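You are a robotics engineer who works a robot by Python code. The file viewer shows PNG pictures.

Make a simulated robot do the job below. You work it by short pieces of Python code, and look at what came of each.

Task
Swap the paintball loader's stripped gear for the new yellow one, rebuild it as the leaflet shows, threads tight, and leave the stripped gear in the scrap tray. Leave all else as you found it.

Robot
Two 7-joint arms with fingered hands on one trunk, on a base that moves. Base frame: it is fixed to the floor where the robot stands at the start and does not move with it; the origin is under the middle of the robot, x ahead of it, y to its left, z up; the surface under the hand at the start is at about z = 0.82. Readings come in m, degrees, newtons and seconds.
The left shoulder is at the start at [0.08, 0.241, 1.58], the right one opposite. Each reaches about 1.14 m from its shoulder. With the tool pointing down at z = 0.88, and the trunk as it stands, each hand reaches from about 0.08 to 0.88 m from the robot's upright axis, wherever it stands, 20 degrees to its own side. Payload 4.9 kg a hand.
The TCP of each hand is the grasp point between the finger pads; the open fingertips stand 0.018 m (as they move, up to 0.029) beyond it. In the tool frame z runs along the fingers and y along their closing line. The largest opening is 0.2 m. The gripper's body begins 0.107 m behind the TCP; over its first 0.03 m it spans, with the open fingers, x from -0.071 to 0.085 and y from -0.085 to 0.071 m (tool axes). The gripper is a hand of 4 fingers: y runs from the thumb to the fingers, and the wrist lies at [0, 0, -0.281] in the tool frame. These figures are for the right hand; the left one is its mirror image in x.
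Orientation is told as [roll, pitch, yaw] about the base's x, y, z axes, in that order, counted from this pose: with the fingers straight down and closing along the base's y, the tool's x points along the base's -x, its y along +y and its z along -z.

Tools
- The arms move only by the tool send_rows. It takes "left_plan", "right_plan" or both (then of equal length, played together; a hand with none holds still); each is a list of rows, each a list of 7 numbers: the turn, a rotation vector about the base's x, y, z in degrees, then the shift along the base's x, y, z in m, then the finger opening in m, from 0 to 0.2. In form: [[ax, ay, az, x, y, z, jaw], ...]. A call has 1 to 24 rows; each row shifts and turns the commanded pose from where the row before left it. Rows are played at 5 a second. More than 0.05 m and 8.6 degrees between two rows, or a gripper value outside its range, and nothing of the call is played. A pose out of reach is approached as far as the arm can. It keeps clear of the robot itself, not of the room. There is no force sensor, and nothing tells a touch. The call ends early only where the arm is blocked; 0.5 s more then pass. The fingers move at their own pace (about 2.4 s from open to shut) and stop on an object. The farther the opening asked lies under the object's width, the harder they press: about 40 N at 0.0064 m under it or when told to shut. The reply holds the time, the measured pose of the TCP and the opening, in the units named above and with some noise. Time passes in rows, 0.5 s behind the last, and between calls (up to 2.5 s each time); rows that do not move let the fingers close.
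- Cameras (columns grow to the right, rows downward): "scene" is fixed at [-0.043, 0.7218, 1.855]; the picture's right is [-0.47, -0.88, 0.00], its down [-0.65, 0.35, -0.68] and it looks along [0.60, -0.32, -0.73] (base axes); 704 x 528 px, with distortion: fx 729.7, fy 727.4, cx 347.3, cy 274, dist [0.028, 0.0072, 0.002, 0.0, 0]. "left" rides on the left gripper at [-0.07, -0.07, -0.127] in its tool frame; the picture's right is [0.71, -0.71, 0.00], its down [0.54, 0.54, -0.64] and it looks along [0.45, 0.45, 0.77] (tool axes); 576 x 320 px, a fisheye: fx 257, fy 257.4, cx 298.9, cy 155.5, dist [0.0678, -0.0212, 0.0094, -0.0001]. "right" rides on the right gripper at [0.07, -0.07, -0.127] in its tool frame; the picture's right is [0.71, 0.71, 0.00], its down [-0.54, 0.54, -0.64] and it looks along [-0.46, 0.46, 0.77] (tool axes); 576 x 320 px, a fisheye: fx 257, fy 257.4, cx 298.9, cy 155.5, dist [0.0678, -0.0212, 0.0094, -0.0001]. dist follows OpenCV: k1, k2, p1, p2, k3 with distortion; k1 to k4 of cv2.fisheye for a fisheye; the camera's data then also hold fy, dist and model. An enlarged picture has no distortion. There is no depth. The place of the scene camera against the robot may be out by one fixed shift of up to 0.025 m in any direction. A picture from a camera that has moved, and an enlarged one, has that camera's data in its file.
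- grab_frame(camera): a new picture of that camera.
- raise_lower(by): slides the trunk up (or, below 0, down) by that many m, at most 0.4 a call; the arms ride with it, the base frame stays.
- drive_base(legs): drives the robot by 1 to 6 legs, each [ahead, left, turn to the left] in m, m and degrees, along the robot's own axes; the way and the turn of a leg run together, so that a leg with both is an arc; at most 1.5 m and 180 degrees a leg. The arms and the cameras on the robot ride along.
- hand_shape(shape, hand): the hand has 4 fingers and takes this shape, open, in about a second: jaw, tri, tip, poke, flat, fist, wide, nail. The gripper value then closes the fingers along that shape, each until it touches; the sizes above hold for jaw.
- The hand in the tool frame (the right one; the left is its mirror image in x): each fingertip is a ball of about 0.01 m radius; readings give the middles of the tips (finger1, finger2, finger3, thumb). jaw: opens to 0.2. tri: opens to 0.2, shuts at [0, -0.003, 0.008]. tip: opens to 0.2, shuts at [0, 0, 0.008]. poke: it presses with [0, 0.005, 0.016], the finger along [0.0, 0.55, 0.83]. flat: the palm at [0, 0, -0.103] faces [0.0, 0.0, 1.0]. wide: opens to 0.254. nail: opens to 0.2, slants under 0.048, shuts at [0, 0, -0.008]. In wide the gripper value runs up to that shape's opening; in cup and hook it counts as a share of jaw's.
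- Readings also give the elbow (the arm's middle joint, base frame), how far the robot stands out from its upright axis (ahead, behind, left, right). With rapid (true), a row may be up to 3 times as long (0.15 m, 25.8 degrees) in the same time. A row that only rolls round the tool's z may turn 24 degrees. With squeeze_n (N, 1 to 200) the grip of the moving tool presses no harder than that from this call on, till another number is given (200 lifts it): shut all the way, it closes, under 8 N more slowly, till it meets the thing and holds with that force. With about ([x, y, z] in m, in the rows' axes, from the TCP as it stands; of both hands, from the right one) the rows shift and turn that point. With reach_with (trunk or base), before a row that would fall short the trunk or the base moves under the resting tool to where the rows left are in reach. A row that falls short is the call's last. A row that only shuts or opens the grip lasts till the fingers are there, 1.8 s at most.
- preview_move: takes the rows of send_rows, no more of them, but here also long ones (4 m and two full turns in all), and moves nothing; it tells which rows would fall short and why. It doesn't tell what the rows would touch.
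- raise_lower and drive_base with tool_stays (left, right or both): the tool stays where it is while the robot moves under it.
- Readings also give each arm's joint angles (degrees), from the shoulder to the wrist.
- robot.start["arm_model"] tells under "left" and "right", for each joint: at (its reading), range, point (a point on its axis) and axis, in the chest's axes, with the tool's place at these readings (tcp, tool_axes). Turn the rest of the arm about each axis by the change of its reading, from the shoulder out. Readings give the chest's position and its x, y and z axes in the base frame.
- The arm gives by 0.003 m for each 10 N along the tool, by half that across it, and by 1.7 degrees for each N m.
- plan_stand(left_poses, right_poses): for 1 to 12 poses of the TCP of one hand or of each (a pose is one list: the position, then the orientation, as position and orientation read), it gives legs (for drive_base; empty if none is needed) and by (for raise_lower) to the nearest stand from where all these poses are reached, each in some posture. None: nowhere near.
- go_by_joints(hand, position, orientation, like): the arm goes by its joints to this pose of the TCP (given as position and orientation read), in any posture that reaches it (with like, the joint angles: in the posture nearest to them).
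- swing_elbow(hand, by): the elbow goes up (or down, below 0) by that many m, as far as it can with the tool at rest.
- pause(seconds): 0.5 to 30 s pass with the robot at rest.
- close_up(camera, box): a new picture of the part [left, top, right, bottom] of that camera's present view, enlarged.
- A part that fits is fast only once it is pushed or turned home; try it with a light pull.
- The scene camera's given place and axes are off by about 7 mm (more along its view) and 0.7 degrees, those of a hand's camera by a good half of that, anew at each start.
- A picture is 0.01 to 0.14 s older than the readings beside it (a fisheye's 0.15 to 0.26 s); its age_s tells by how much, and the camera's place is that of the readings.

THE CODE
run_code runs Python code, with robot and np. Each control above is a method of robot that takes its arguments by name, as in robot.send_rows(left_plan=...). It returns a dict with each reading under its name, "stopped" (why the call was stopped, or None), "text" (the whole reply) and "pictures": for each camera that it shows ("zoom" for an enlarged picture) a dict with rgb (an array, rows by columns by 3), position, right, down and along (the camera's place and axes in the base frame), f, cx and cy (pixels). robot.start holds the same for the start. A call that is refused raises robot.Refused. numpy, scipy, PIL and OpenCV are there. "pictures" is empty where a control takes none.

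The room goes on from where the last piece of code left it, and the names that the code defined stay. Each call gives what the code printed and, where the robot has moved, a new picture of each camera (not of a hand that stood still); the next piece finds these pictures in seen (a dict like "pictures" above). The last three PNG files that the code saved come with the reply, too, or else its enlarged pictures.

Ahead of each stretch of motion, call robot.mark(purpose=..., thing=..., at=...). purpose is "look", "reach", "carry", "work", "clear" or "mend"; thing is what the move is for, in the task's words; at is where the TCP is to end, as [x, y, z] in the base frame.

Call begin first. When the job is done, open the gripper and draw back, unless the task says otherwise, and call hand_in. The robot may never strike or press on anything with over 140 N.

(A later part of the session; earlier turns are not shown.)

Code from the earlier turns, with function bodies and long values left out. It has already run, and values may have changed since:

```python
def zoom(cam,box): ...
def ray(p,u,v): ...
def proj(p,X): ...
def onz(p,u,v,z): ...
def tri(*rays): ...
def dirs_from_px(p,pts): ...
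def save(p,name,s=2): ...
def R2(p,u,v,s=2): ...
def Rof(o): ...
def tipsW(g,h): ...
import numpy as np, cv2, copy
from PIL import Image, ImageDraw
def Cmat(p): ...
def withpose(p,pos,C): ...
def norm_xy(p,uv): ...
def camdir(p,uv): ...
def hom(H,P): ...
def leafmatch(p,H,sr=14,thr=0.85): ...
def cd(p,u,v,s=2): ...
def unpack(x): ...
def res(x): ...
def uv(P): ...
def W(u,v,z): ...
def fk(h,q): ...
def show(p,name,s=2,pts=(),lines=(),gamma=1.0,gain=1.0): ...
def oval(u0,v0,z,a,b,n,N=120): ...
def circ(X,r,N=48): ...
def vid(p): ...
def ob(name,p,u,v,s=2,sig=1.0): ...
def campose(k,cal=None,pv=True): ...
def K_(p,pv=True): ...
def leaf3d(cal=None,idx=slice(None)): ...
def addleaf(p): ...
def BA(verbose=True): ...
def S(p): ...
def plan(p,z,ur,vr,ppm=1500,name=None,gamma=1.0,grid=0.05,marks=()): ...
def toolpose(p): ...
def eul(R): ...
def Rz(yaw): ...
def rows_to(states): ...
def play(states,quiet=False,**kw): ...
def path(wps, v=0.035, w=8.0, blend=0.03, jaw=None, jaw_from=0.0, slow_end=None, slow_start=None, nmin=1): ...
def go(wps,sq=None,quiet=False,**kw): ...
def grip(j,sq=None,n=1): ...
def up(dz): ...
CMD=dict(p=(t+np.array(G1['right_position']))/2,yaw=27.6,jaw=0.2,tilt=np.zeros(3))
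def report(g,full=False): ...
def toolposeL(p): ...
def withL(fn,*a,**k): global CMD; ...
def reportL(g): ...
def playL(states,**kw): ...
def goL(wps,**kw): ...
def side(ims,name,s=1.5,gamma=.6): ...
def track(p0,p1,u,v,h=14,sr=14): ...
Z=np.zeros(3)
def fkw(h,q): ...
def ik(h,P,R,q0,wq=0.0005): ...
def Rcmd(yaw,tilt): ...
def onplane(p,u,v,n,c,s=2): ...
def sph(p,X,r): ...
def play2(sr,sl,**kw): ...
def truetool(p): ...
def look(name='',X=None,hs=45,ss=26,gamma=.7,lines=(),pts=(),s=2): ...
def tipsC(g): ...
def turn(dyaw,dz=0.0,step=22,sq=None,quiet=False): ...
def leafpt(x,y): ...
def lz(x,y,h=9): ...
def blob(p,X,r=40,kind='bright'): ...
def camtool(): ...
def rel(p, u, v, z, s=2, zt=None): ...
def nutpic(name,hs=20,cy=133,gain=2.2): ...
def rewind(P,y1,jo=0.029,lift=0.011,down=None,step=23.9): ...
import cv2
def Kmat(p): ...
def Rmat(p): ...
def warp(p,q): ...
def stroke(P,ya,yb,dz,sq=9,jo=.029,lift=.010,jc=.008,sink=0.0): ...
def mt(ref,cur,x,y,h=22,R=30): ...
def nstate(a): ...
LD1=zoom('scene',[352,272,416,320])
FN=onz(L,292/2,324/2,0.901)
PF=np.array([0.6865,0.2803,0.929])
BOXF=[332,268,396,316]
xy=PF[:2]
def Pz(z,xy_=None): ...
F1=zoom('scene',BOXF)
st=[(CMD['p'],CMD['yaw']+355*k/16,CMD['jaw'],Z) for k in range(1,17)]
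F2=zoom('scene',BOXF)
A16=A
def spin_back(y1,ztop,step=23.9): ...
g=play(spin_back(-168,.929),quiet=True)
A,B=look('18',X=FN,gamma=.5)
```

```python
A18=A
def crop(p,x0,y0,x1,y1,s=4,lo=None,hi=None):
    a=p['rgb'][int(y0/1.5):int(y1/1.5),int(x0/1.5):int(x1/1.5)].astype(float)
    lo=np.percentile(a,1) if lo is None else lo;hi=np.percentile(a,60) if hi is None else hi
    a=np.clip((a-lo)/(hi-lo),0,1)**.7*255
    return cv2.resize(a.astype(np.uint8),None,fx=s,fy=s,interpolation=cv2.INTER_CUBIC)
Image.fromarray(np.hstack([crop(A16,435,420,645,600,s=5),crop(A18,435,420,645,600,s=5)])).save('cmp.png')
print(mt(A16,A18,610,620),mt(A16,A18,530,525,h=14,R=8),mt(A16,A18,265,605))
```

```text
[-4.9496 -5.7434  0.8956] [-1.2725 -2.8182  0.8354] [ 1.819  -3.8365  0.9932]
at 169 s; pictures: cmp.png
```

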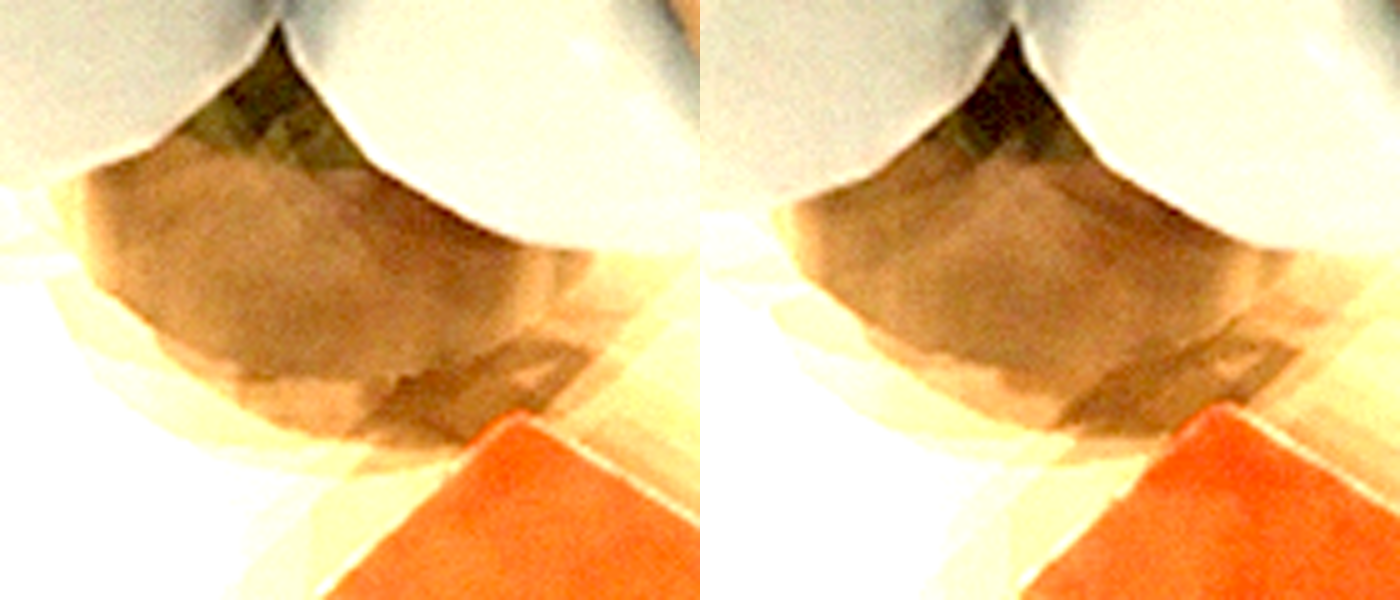

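```python
robot.mark(purpose='work',thing='far thumb nut',at=[float(xy[0]),float(xy[1]),0.912])
st=[(Pz(.929),y,.004,Z) for y in (-190,-212,-232)]+[(Pz(.921),-237,.004,Z),(Pz(.916),-237,.004,Z),(Pz(.9115),-237,.004,Z)]
g=play(st,quiet=True,squeeze_n=40);report(g)
F3=zoom('scene',BOXF);show(S(F3),'f3.png',s=1.5,gamma=.6)
print(mt(F1,F3,250,520),mt(F1,F3,770,745),mt(F1,F3,778,287))
```

```text
t 170.9 stop None | cmd [0.6865 0.2803 0.9115] yaw -237.0 | read-cmd [-0.4 -1.4  9.3] ori [0.1, 0.1, 123.0] open 0.0048 | cam-cmd [-1.  -0.5 10.7] [  0.15  -0.04 122.95]
   q [-66.8, 55.1, 103.8, 87.4, -54.6, -77.3, 145.7] tips [[0.0129, 0.0002, 0.0083], [0.0007, 0.0128, 0.0085], [-0.012, 0.0015, 0.0084], [0.0003, -0.0123, 0.008]]
[ 1.2436 -4.8403  0.9961] [-0.024  -1.7174  0.9849] [3.1215 8.9619 0.9773]
at 171 s; pictures: scene, right, f3.png
```

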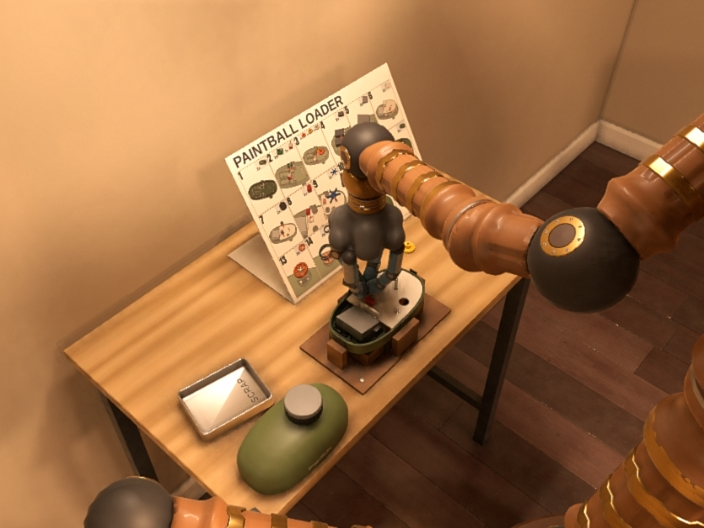

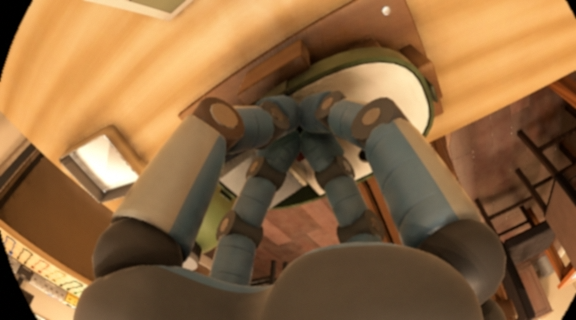

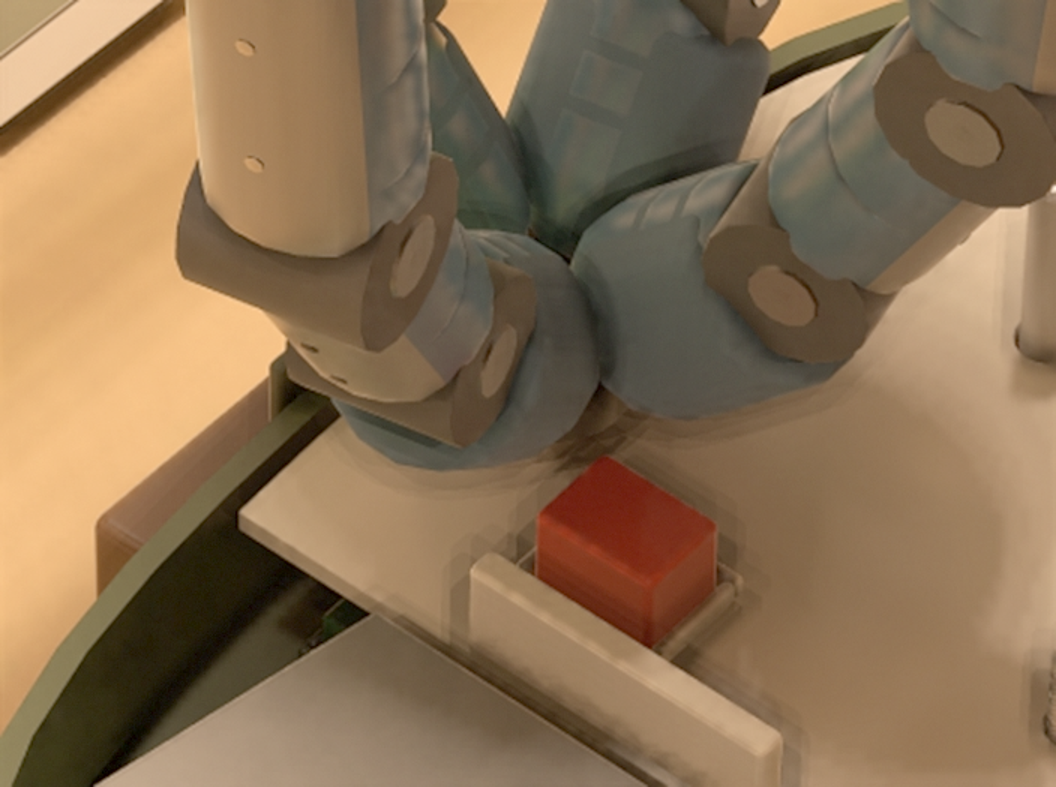

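```python
g=turn(350,dz=0.0012,step=22,quiet=True);report(g)
F4=zoom('scene',BOXF);show(S(F4),'f4.png',s=1.5,gamma=.6)
st=spin_back(-168,.928);st=[(p,y,(.004 if i==0 else .02),t) for i,(p,y,j,t) in enumerate(st)]
g=play(st,quiet=True);report(g)
A,B=look('19',X=FN,gamma=.55)
```

```text
t 174.6 stop None | cmd [0.6865 0.2803 0.9127] yaw 113.0 | read-cmd [-1.  -0.7  7.8] ori [0.2, 0.2, 112.9] open 0.0044 | cam-cmd [-0.7  0.1  9. ] [  0.21   0.21 112.97]
   q [-40.4, 16.5, 31.3, 87.4, -8.7, -101.7, -166.8] tips [[0.012, 0.0045, 0.0077], [-0.0017, 0.0136, 0.0094], [-0.012, 0.0015, 0.0084], [0.0001, -0.0121, 0.0088]]
t 177.7 stop None | cmd [0.6865 0.2803 0.928 ] yaw -168.0 | read-cmd [ 0.4 -0.7 -1.2] ori [0.0, 0.0, -168.1] open 0.0207 | cam-cmd [ 0.8 -1.8  1. ] [   0.06   -0.02 -168.  ]
   q [-69.5, 43.9, 92.2, 88.9, -43.7, -87.6, 84.4] tips [[0.0205, 0.0001, 0.0081], [0.0, 0.0201, 0.0074], [-0.0195, -0.0002, 0.0079], [-0.0002, -0.02, 0.0074]]
at 178 s; pictures: scene, right, f4.png, s19.png, h19.png
```

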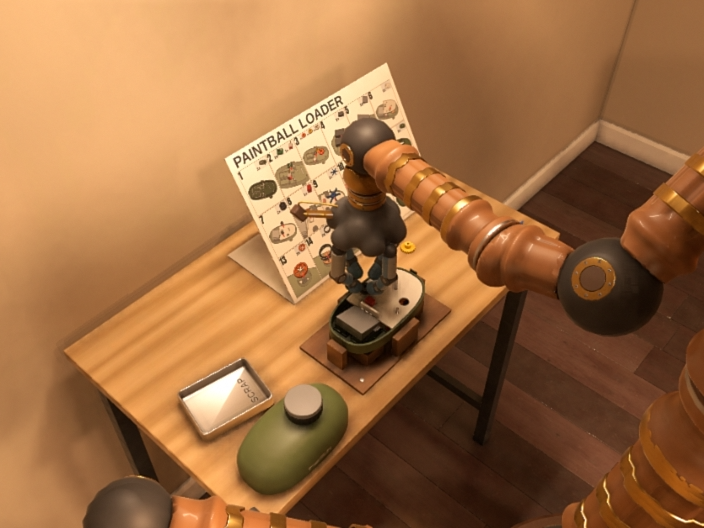

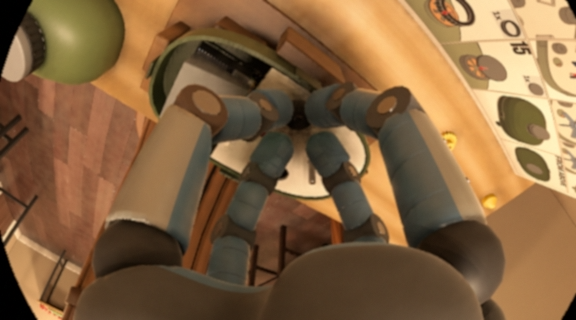

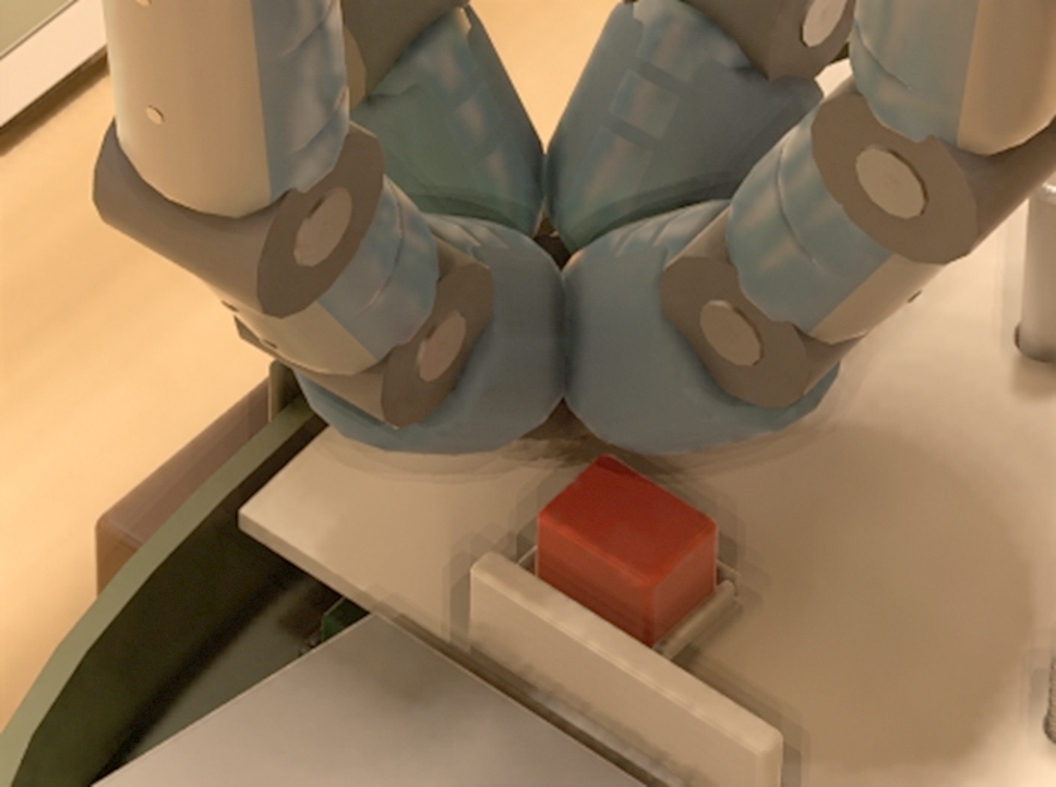

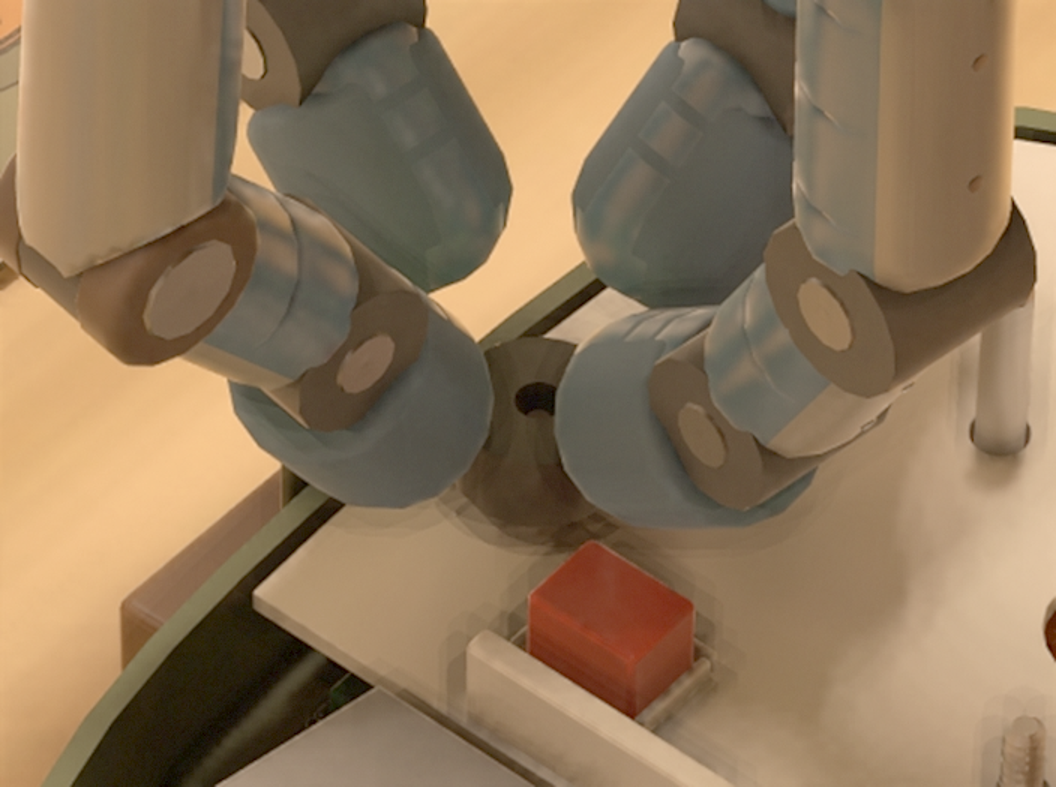

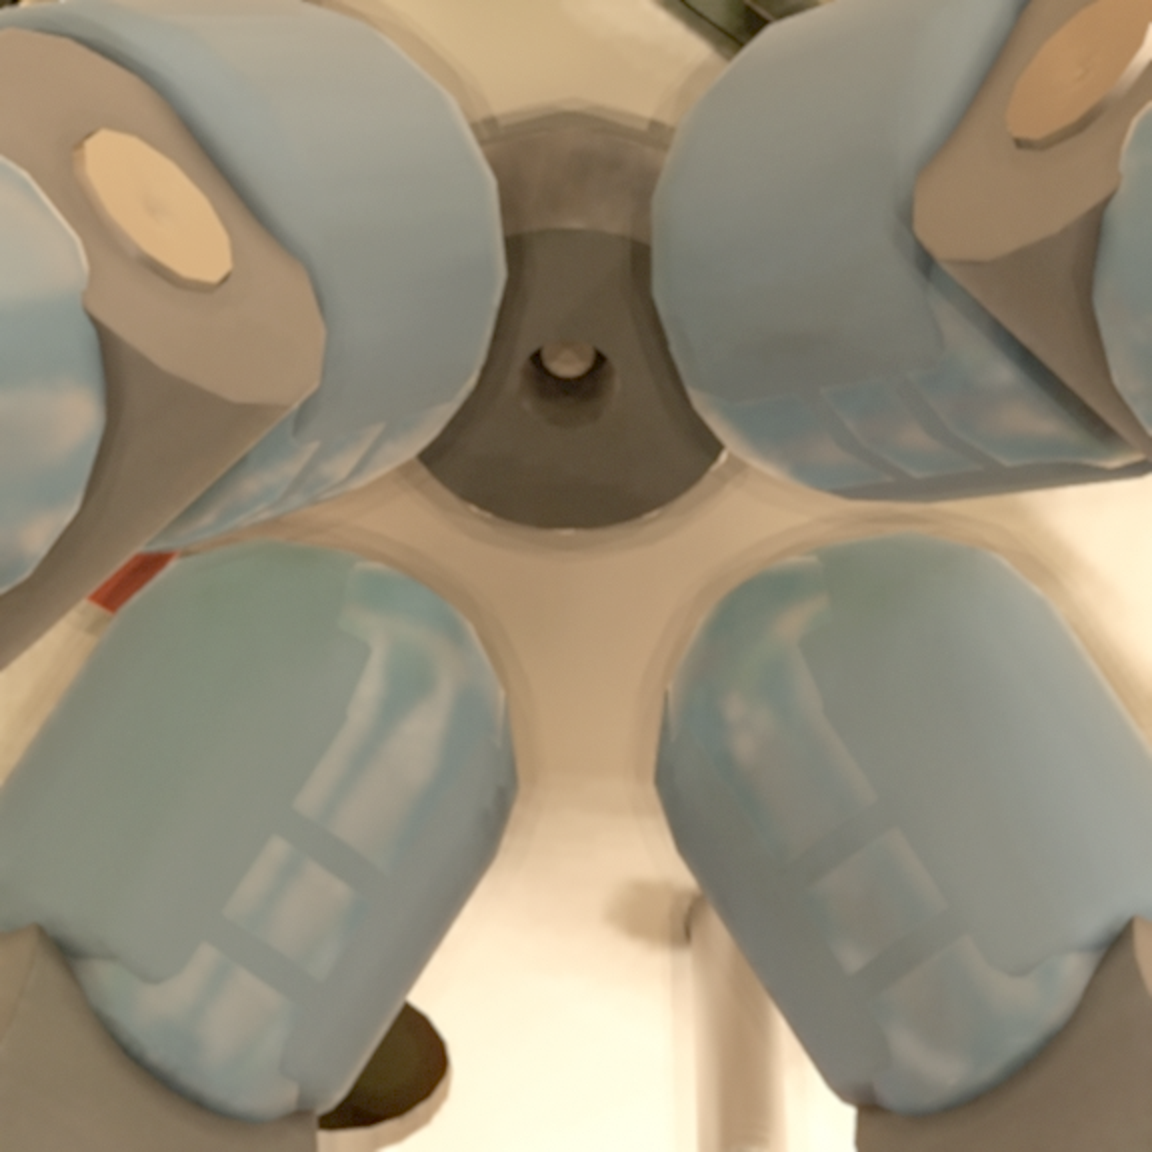

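```python
def press_spin(ya,yb,ztouch,defl,dz,zup=None):
    # from above the nut: wind to ya, press, spin to yb
    y0=CMD['yaw'];p0=CMD['p'].copy();zup=ztouch+0.004 if zup is None else zup;st=[]
    if p0[2]<zup-1e-4: st.append((Pz(zup),y0,.004,Z))
    else: zup=p0[2]
    sg=np.sign(ya-y0);yy=ya-sg*5;n=int(np.ceil(abs(yy-y0)/23.9))
    st+=[(Pz(zup),y0+(yy-y0)*k/n,.004,Z) for k in range(1,n+1)]
    st+=[(Pz(ztouch-defl*.3),ya,.004,Z),(Pz(ztouch-defl),ya,.004,Z)]
    n=int(np.ceil(abs(yb-ya)/22.5))
    g=play(st,quiet=True,squeeze_n=40);assert not g['stopped'],g['text']
    g=turn(yb-ya,dz=dz,step=22.5,quiet=True);report(g);return g
zt=0.9229
for k in range(4):
    robot.mark(purpose='work',thing='far thumb nut',at=[float(xy[0]),float(xy[1]),float(zt-.005+.0007)])
    g=press_spin(-238,114,zt,0.0055 if k<3 else 0.005,0.0007);zt+=0.0007
    assert not g['stopped']
F5=zoom('scene',BOXF);show(S(F5),'f5.png',s=1.5,gamma=.6)
```

```text
t 182.9 stop None | cmd [0.6865 0.2803 0.9181] yaw 114.0 | read-cmd [-0.7  2.6  3.9] ori [-0.3, -0.2, 114.0] open 0.0076 | cam-cmd [-0.4  3.3  4.9] [ -0.24  -0.23 113.94]
   q [-40.6, 16.2, 31.4, 87.9, -8.3, -101.2, -167.6] tips [[0.0093, -0.0018, 0.0065], [-0.0015, 0.0082, 0.0055], [-0.0107, -0.0016, 0.0057], [-0.0001, -0.0108, 0.0075]]
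t 190.8 stop None | cmd [0.6865 0.2803 0.9188] yaw 114.0 | read-cmd [0.1 1.  6.9] ori [0.0, -0.1, 113.8] open 0.0041 | cam-cmd [2.2 1.7 9. ] [  0.07  -0.09 113.65]
   q [-41.9, 16.8, 33.3, 88.0, -9.2, -101.8, -168.3] tips [[0.0126, 0.0004, 0.0096], [-0.0012, 0.0129, 0.0092], [-0.0131, -0.0008, 0.0079], [0.0002, -0.0118, 0.0078]]
t 198.6 stop None | cmd [0.6865 0.2803 0.9195] yaw 114.0 | read-cmd [0.8 1.3 6.7] ori [0.1, -0.2, 114.0] open 0.0042 | cam-cmd [1.2 1.5 6.5] [  0.16  -0.31 113.94]
   q [-41.3, 16.8, 32.8, 87.9, -8.9, -101.9, -168.5] tips [[0.0129, 0.0006, 0.009], [-0.0006, 0.0136, 0.0091], [-0.014, -0.0005, 0.0074], [0.0002, -0.0118, 0.0078]]
t 206.3 stop None | cmd [0.6865 0.2803 0.9207] yaw 114.0 | read-cmd [-0.8 -0.1  4.2] ori [0.1, -0.1, 114.0] open 0.0049 | cam-cmd [ 0.2 -1.5  4.5] [  0.17  -0.13 114.04]
   q [-39.9, 16.3, 30.8, 87.9, -8.2, -101.9, -168.0] tips [[0.0115, 0.0016, 0.0078], [-0.0011, 0.0135, 0.008], [-0.013, 0.0007, 0.0077], [0.0002, -0.0118, 0.0078]]
at 206 s; pictures: scene, right, f5.png
```

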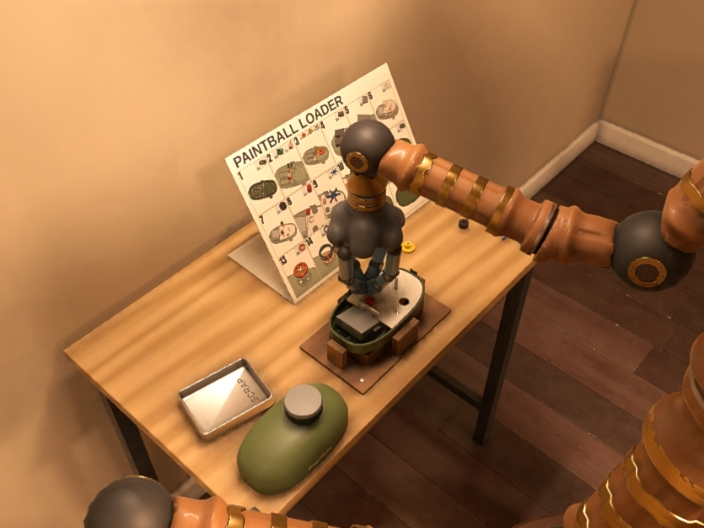

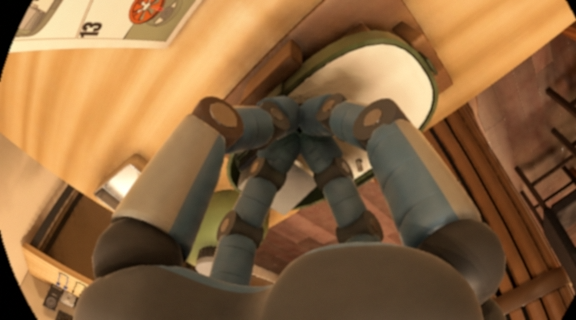

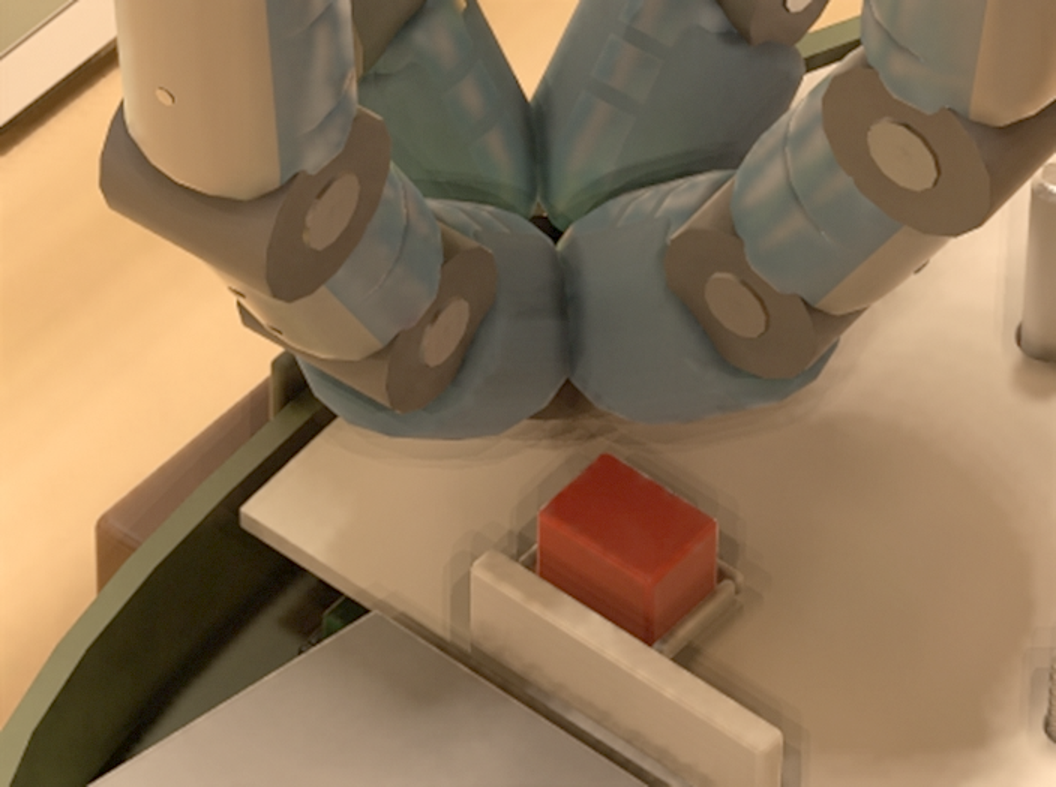

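```python
robot.mark(purpose='reach',thing='far thumb nut',at=[float(xy[0]),float(xy[1]),0.9115])
g=play([(Pz(.927),116,.004,Z),(Pz(.927),118,.029,Z),(Pz(.922),118,.029,Z)],quiet=True,squeeze_n=6);report(g)
A,B=look('20',X=FN,gamma=.55)
```

```text
t 207.3 stop None | cmd [0.6865 0.2803 0.922 ] yaw 118.0 | read-cmd [ 0.2 -1.3 -3.2] ori [0.0, 0.3, 118.3] open 0.0294 | cam-cmd [ 1.1  0.4 -1.6] [ -0.03   0.33 118.25]
   q [-41.0, 16.2, 31.8, 87.8, -8.9, -101.4, -172.1] tips [[0.0225, 0.0002, 0.0081], [0.0, 0.0252, 0.0076], [-0.0253, -0.0001, 0.008], [-0.0002, -0.0243, 0.0072]]
at 207 s; pictures: scene, right, s20.png, h20.png
```

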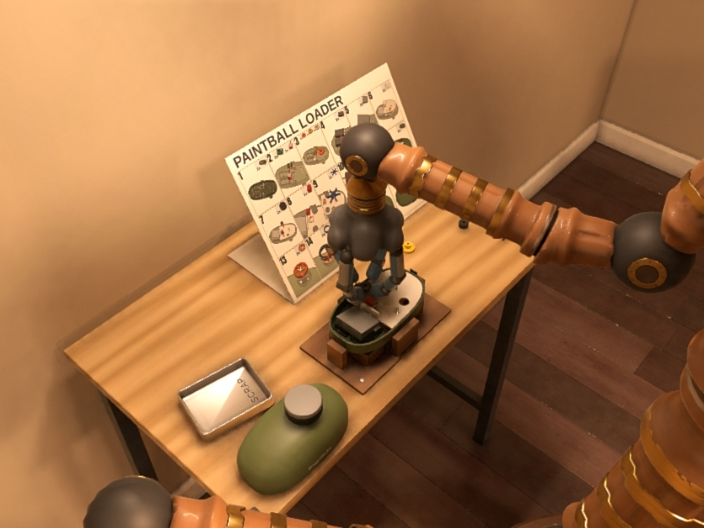

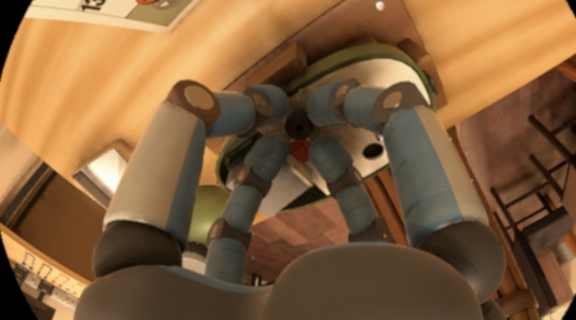

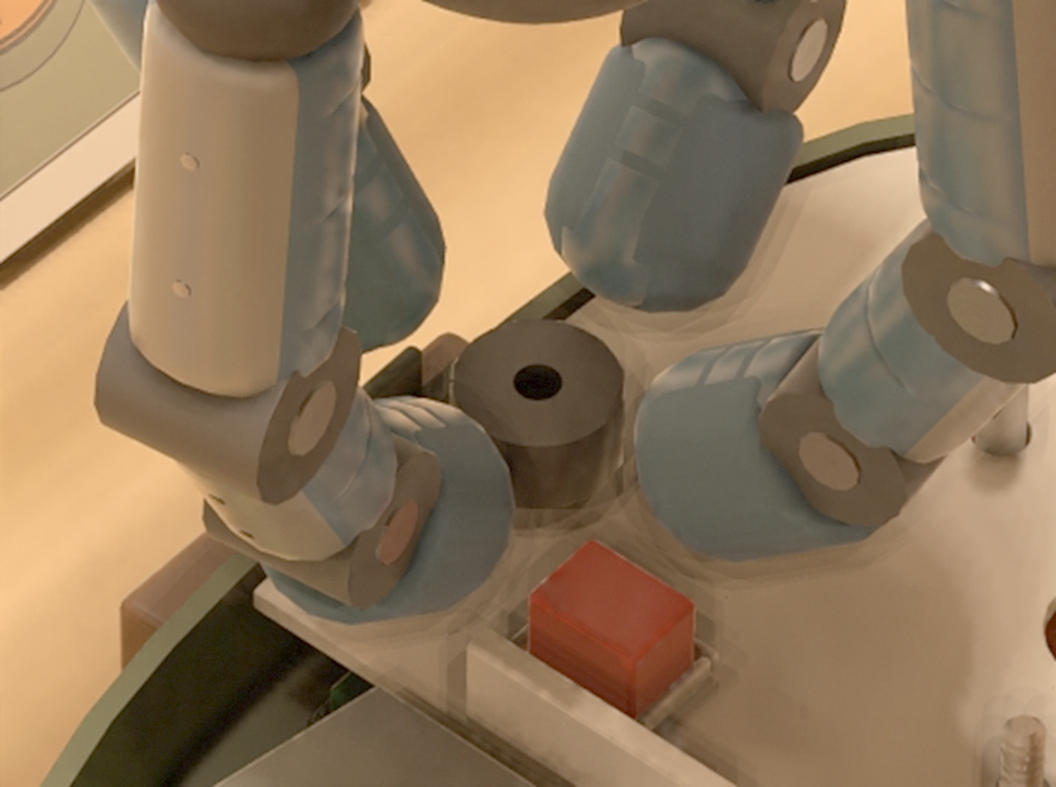

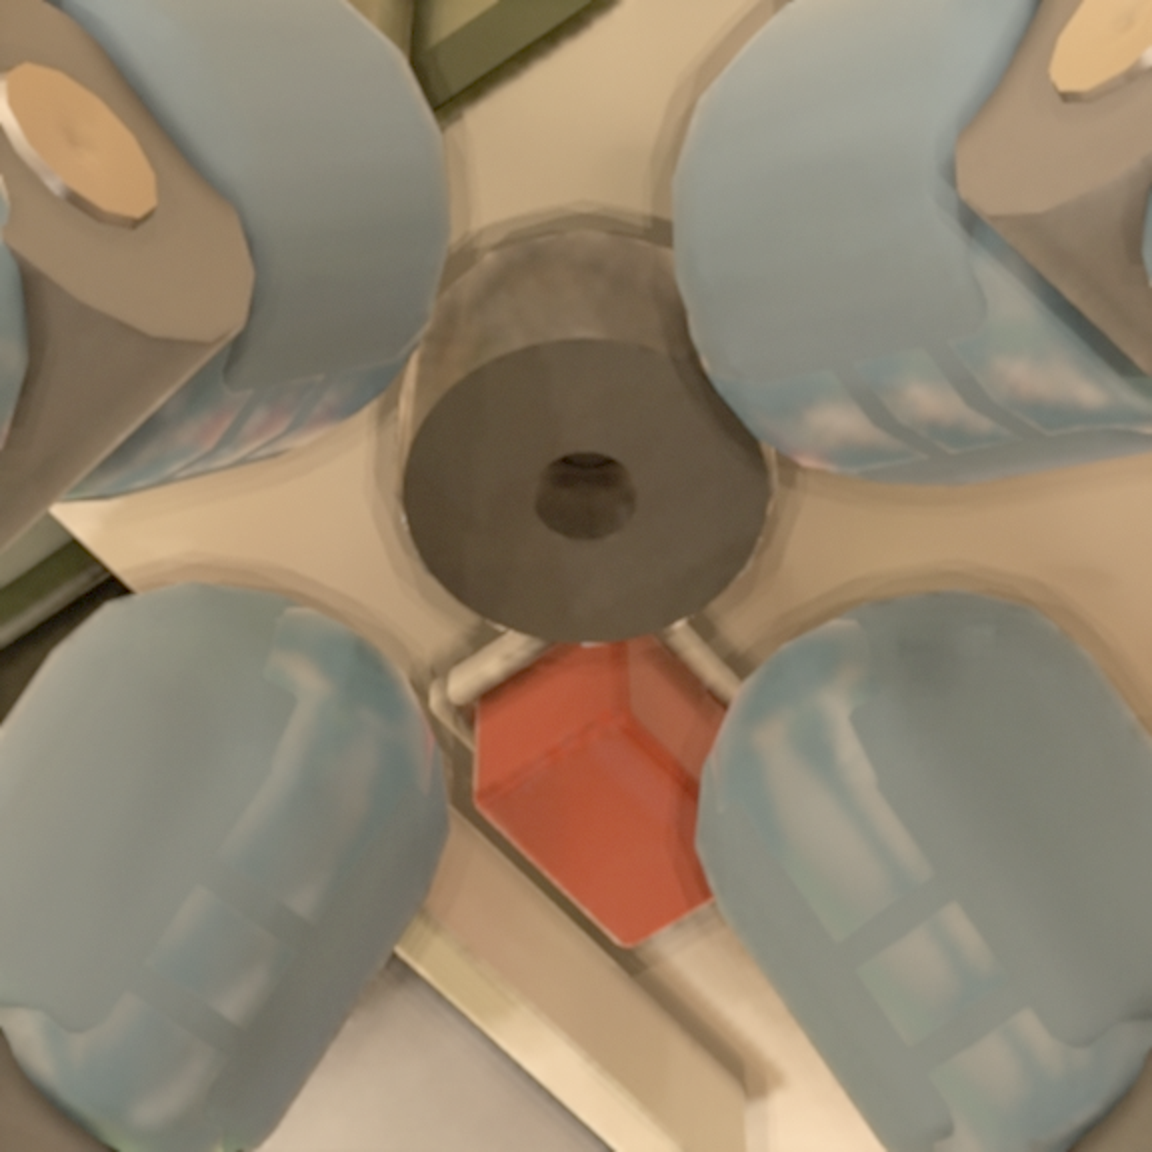

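```python
A20=A
g=play([(Pz(.916),118,.029,Z),(Pz(.9132),118,.029,Z),(Pz(.9132),118,.008,Z)],quiet=True,squeeze_n=6);report(g)
A,B=look('21',X=FN,gamma=.55)
print(mt(A20,A,537,382,h=18),mt(A20,A,1000,440),mt(A20,A,500,690))
```

```text
t 213.1 stop None | cmd [0.6865 0.2803 0.9132] yaw 118.0 | read-cmd [-0.6 -1.4 -0.2] ori [-0.5, 0.3, 118.1] open 0.0143 | cam-cmd [1.  0.9 0.1] [ -0.5   0.2 118.2]
   q [-41.0, 15.9, 31.6, 87.2, -8.7, -100.1, -171.8] tips [[0.0174, -0.001, 0.0077], [0.0001, 0.0194, 0.009], [-0.0167, -0.0002, 0.0081], [-0.0002, -0.0189, 0.0091]]
[5.9132 2.5961 0.9822] [8.8487 5.4574 0.8667] [8.115  4.2384 0.947 ]
at 214 s; pictures: scene, right, s21.png, h21.png
```

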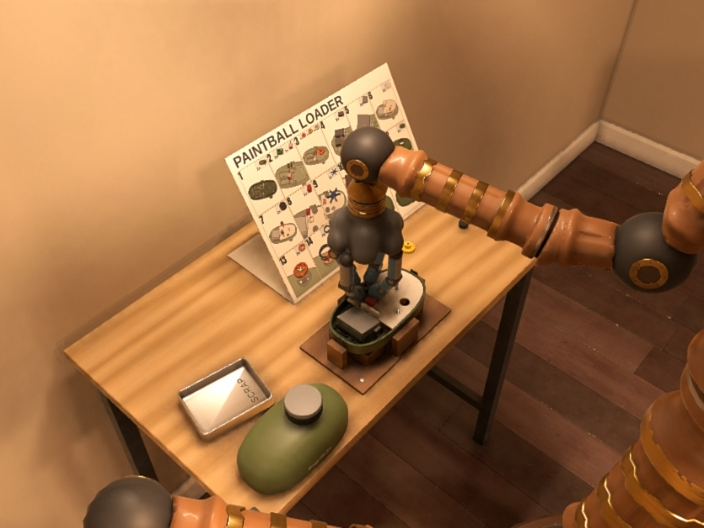

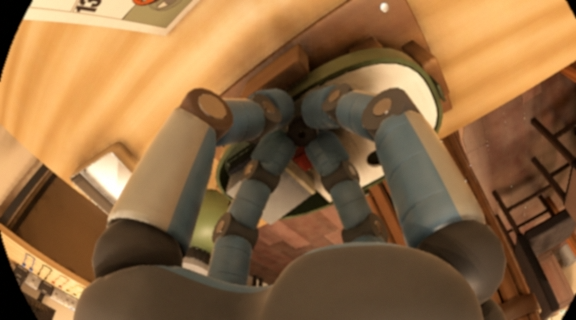

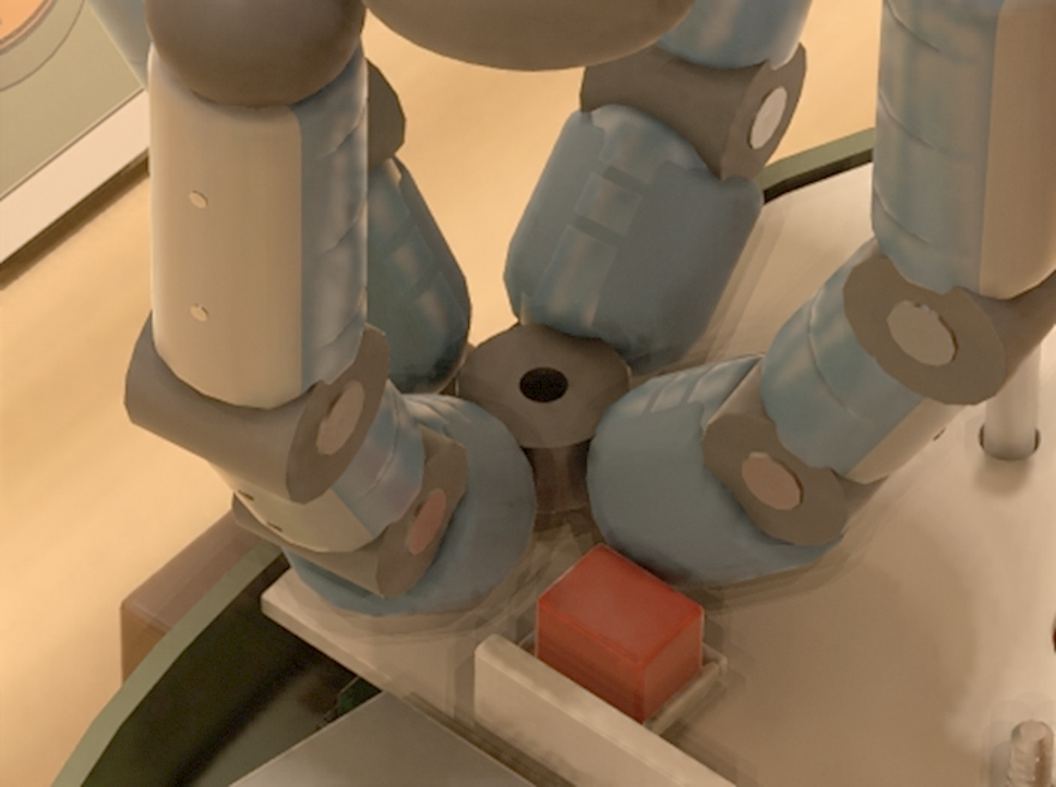

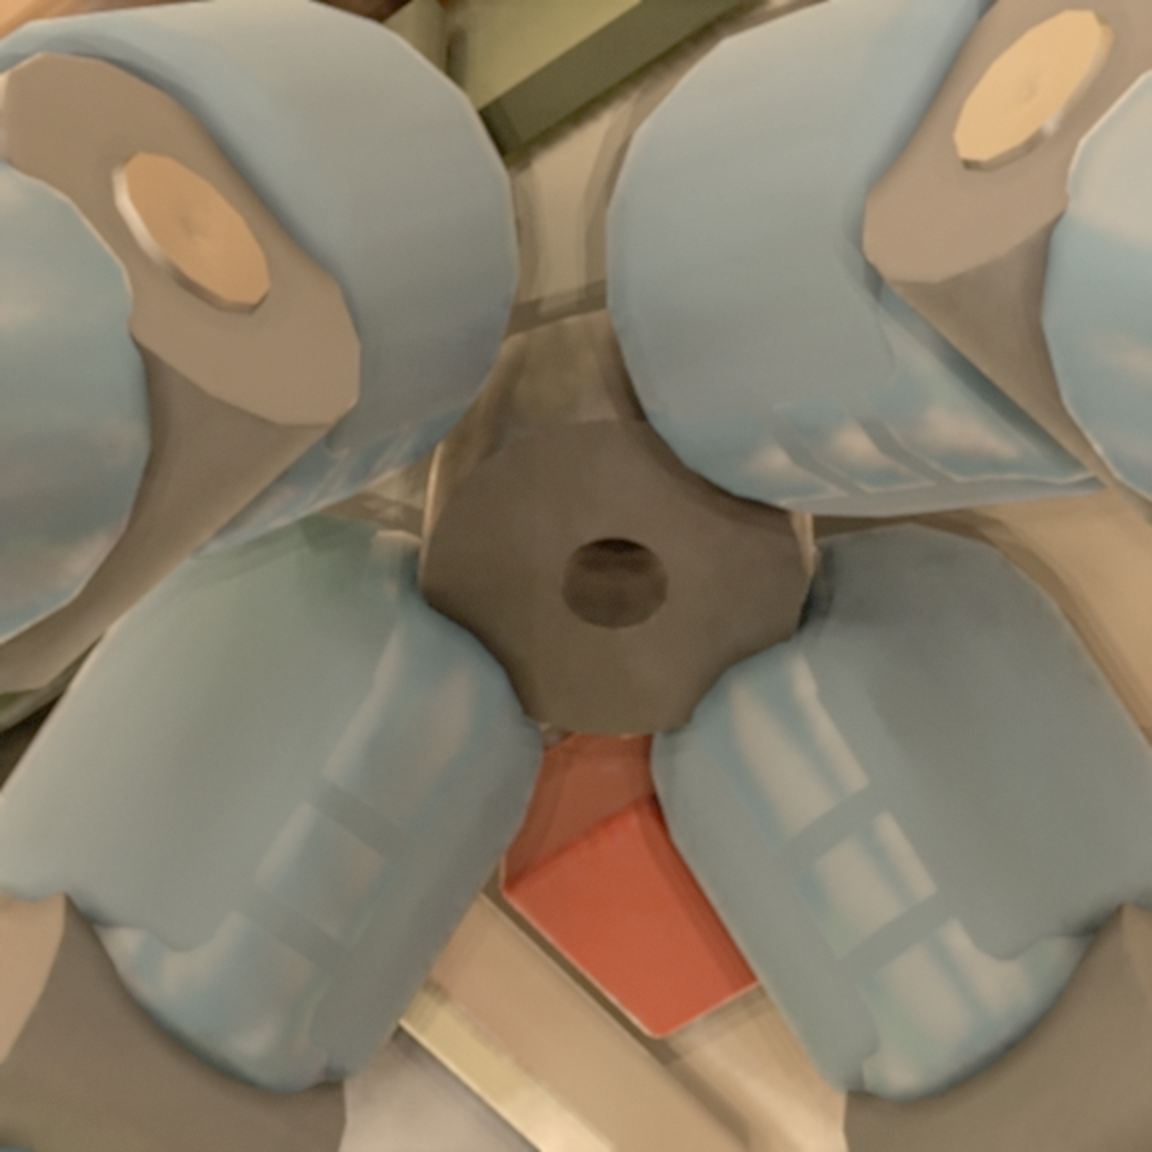

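```python
A21=A
robot.mark(purpose='work',thing='far thumb nut',at=[float(xy[0]),float(xy[1]),0.9162])
g=play([(Pz(.9162),119,.008,Z)],quiet=True);report(g)
A,B=look('22',X=FN,gamma=.55)
print(mt(A21,A,543,385,h=18),mt(A21,A,1020,735,h=16),mt(A21,A,500,690))
```

```text
t 214.6 stop None | cmd [0.6865 0.2803 0.9162] yaw 119.0 | read-cmd [-0.7 -1.7 -2.8] ori [-0.4, 0.2, 119.2] open 0.0144 | cam-cmd [-0.1  1.  -2. ] [ -0.42   0.12 119.22]
   q [-39.1, 15.5, 29.2, 87.5, -7.8, -100.4, -172.2] tips [[0.0174, -0.0009, 0.0078], [0.0001, 0.0194, 0.009], [-0.0178, -0.0014, 0.0094], [-0.0002, -0.0189, 0.0091]]
[-0.9033 -1.2953  0.9884] [-0.0022 -0.2017  0.9704] [-0.0433  0.4281  0.9907]
at 215 s; pictures: scene, s22.png, h22.png
```

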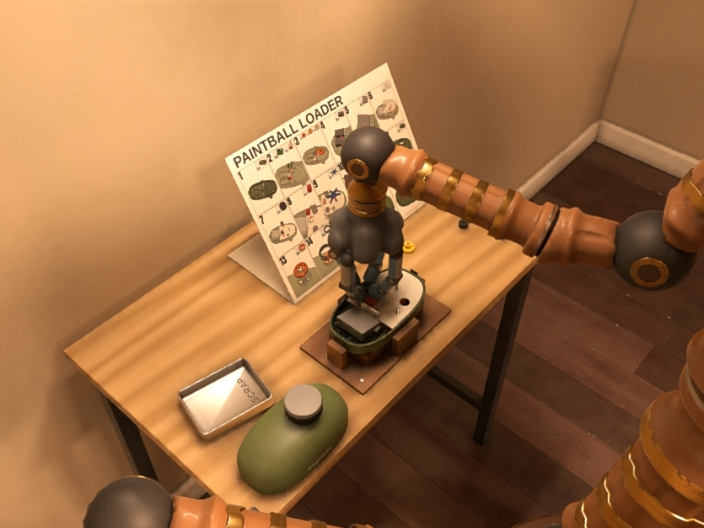

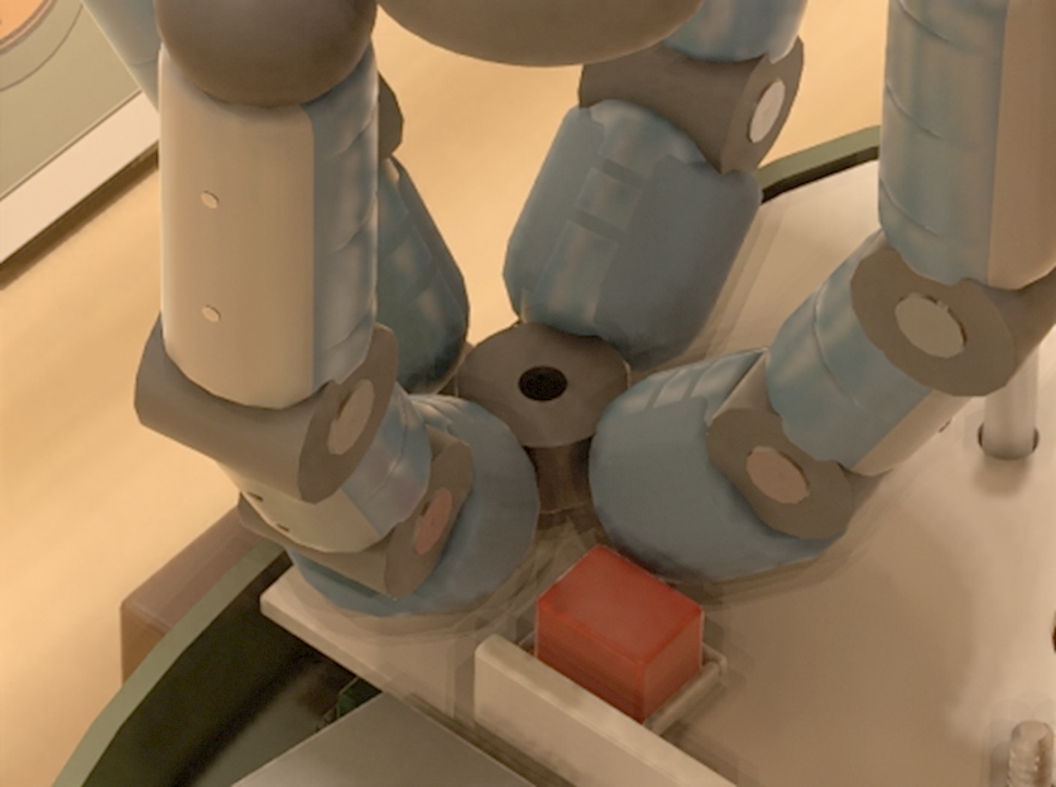

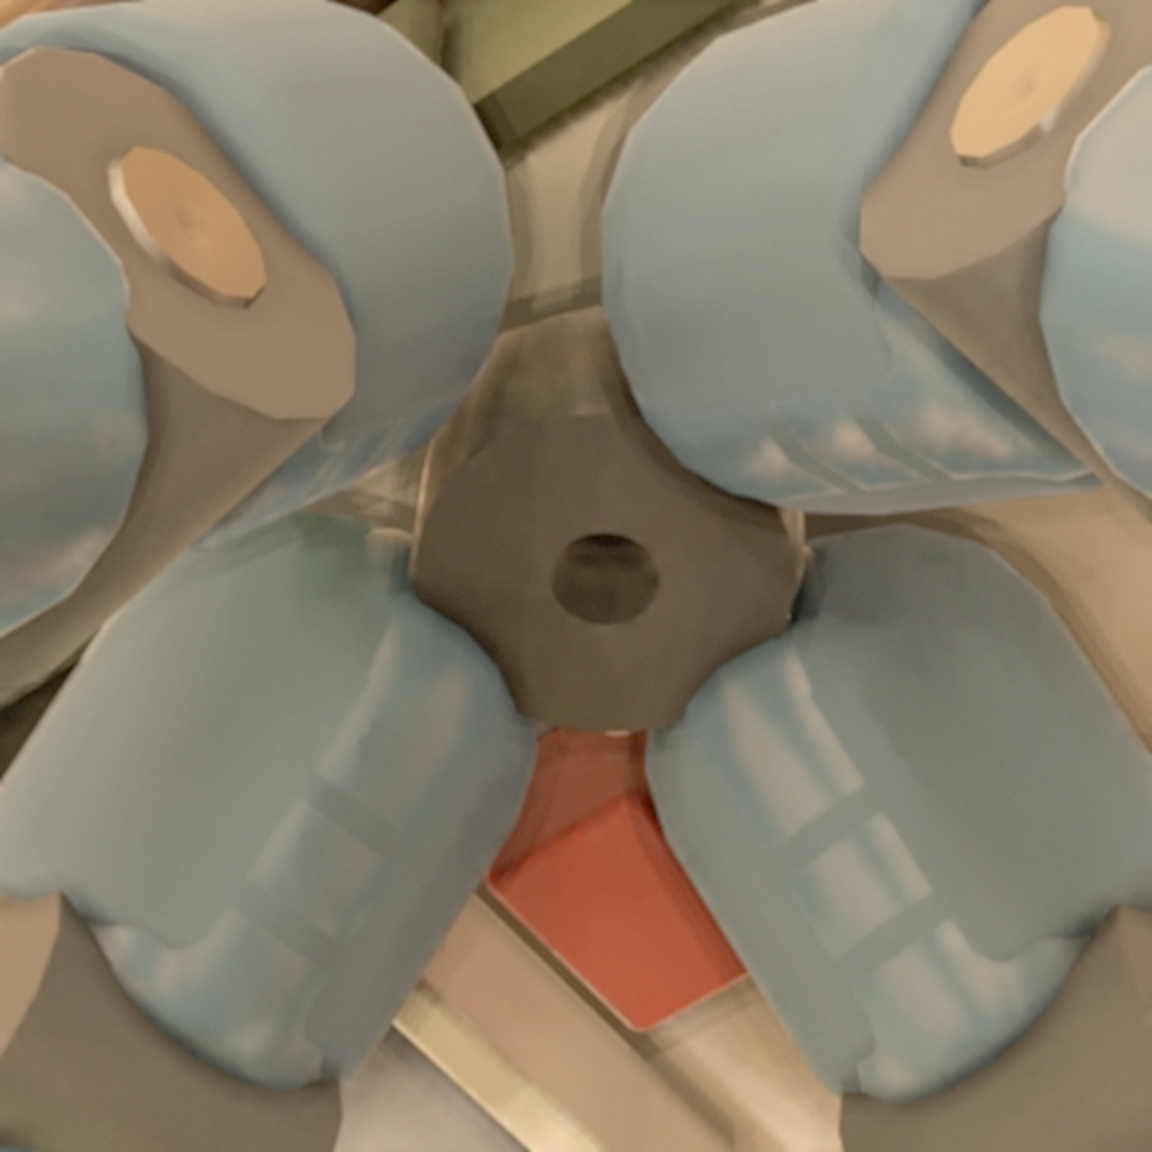

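```python
g=play([(Pz(.9192),118,.008,Z)],quiet=True);report(g)
A,B=look('23',X=FN,gamma=.55)
print(mt(A21,A,543,385,h=18),mt(A21,A,1020,735,h=16),mt(A21,A,500,690))
print(g['text'])
```

```text
t 215.7 stop None | cmd [0.6865 0.2803 0.9192] yaw 118.0 | read-cmd [-1.6 -0.3 -3.9] ori [-0.1, 0.3, 118.1] open 0.0134 | cam-cmd [-0.5 -0.5 -1.7] [  0.12   0.26 118.2 ]
   q [-39.2, 15.7, 29.2, 87.6, -8.0, -101.0, -171.2] tips [[0.0178, -0.0016, 0.0078], [-0.0003, 0.0189, 0.0093], [-0.0178, -0.0014, 0.0094], [0.0006, -0.0196, 0.0096]]
[  2.2916 -13.6229   0.9822] [2.4438 0.9312 0.9085] [ 2.465  -3.2633  0.9774]
time_s: 215.7
left_position: [0.3095, 0.7048, 0.9348]
left_orientation: [10.2, -0.2, -160.1]
left_opening: 0.0
left_shape: poke
left_fingertips: [[-0.0338, -0.0001, -0.0376], [0.0002, 0.0331, -0.0382], [0.0339, 0.0001, -0.0392], [-0.0004, -0.0002, 0.0084]]
left_joint angles: [65.3, 7.0, -35.1, 100.2, 12.8, -111.7, -124.3]
left_elbow: [0.0707, 0.4035, 1.1406]
right_position: [0.6849, 0.28, 0.9153]
right_orientation: [-0.1, 0.3, 118.1]
right_opening: 0.0134
right_shape: jaw
right_fingertips: [[0.0178, -0.0016, 0.0078], [-0.0003, 0.0189, 0.0093], [-0.0178, -0.0014, 0.0094], [0.0006, -0.0196, 0.0096]]
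right_joint angles: [-39.2, 15.7, 29.2, 87.6, -8.0, -101.0, -171.2]
right_elbow: [0.3557, 0.0234, 1.1616]
right joints allow a turn about the tool's z of: [360.0, 0.0]
trunk travel left (down, up): [-0.598, 0.242]
robot x, y, heading: [0.0898, 0.0676, 27.6]
stands out: [0.718, 0.3, 0.594, 0.349]
chest position: [0.0966, 0.0705, 1.58]
chest axes: [[0.8852, 0.4651, -0.0037], [-0.4651, 0.8852, -0.0015], [0.0026, 0.0031, 1.0]]
at 216 s; pictures: scene, s23.png, h23.png
```

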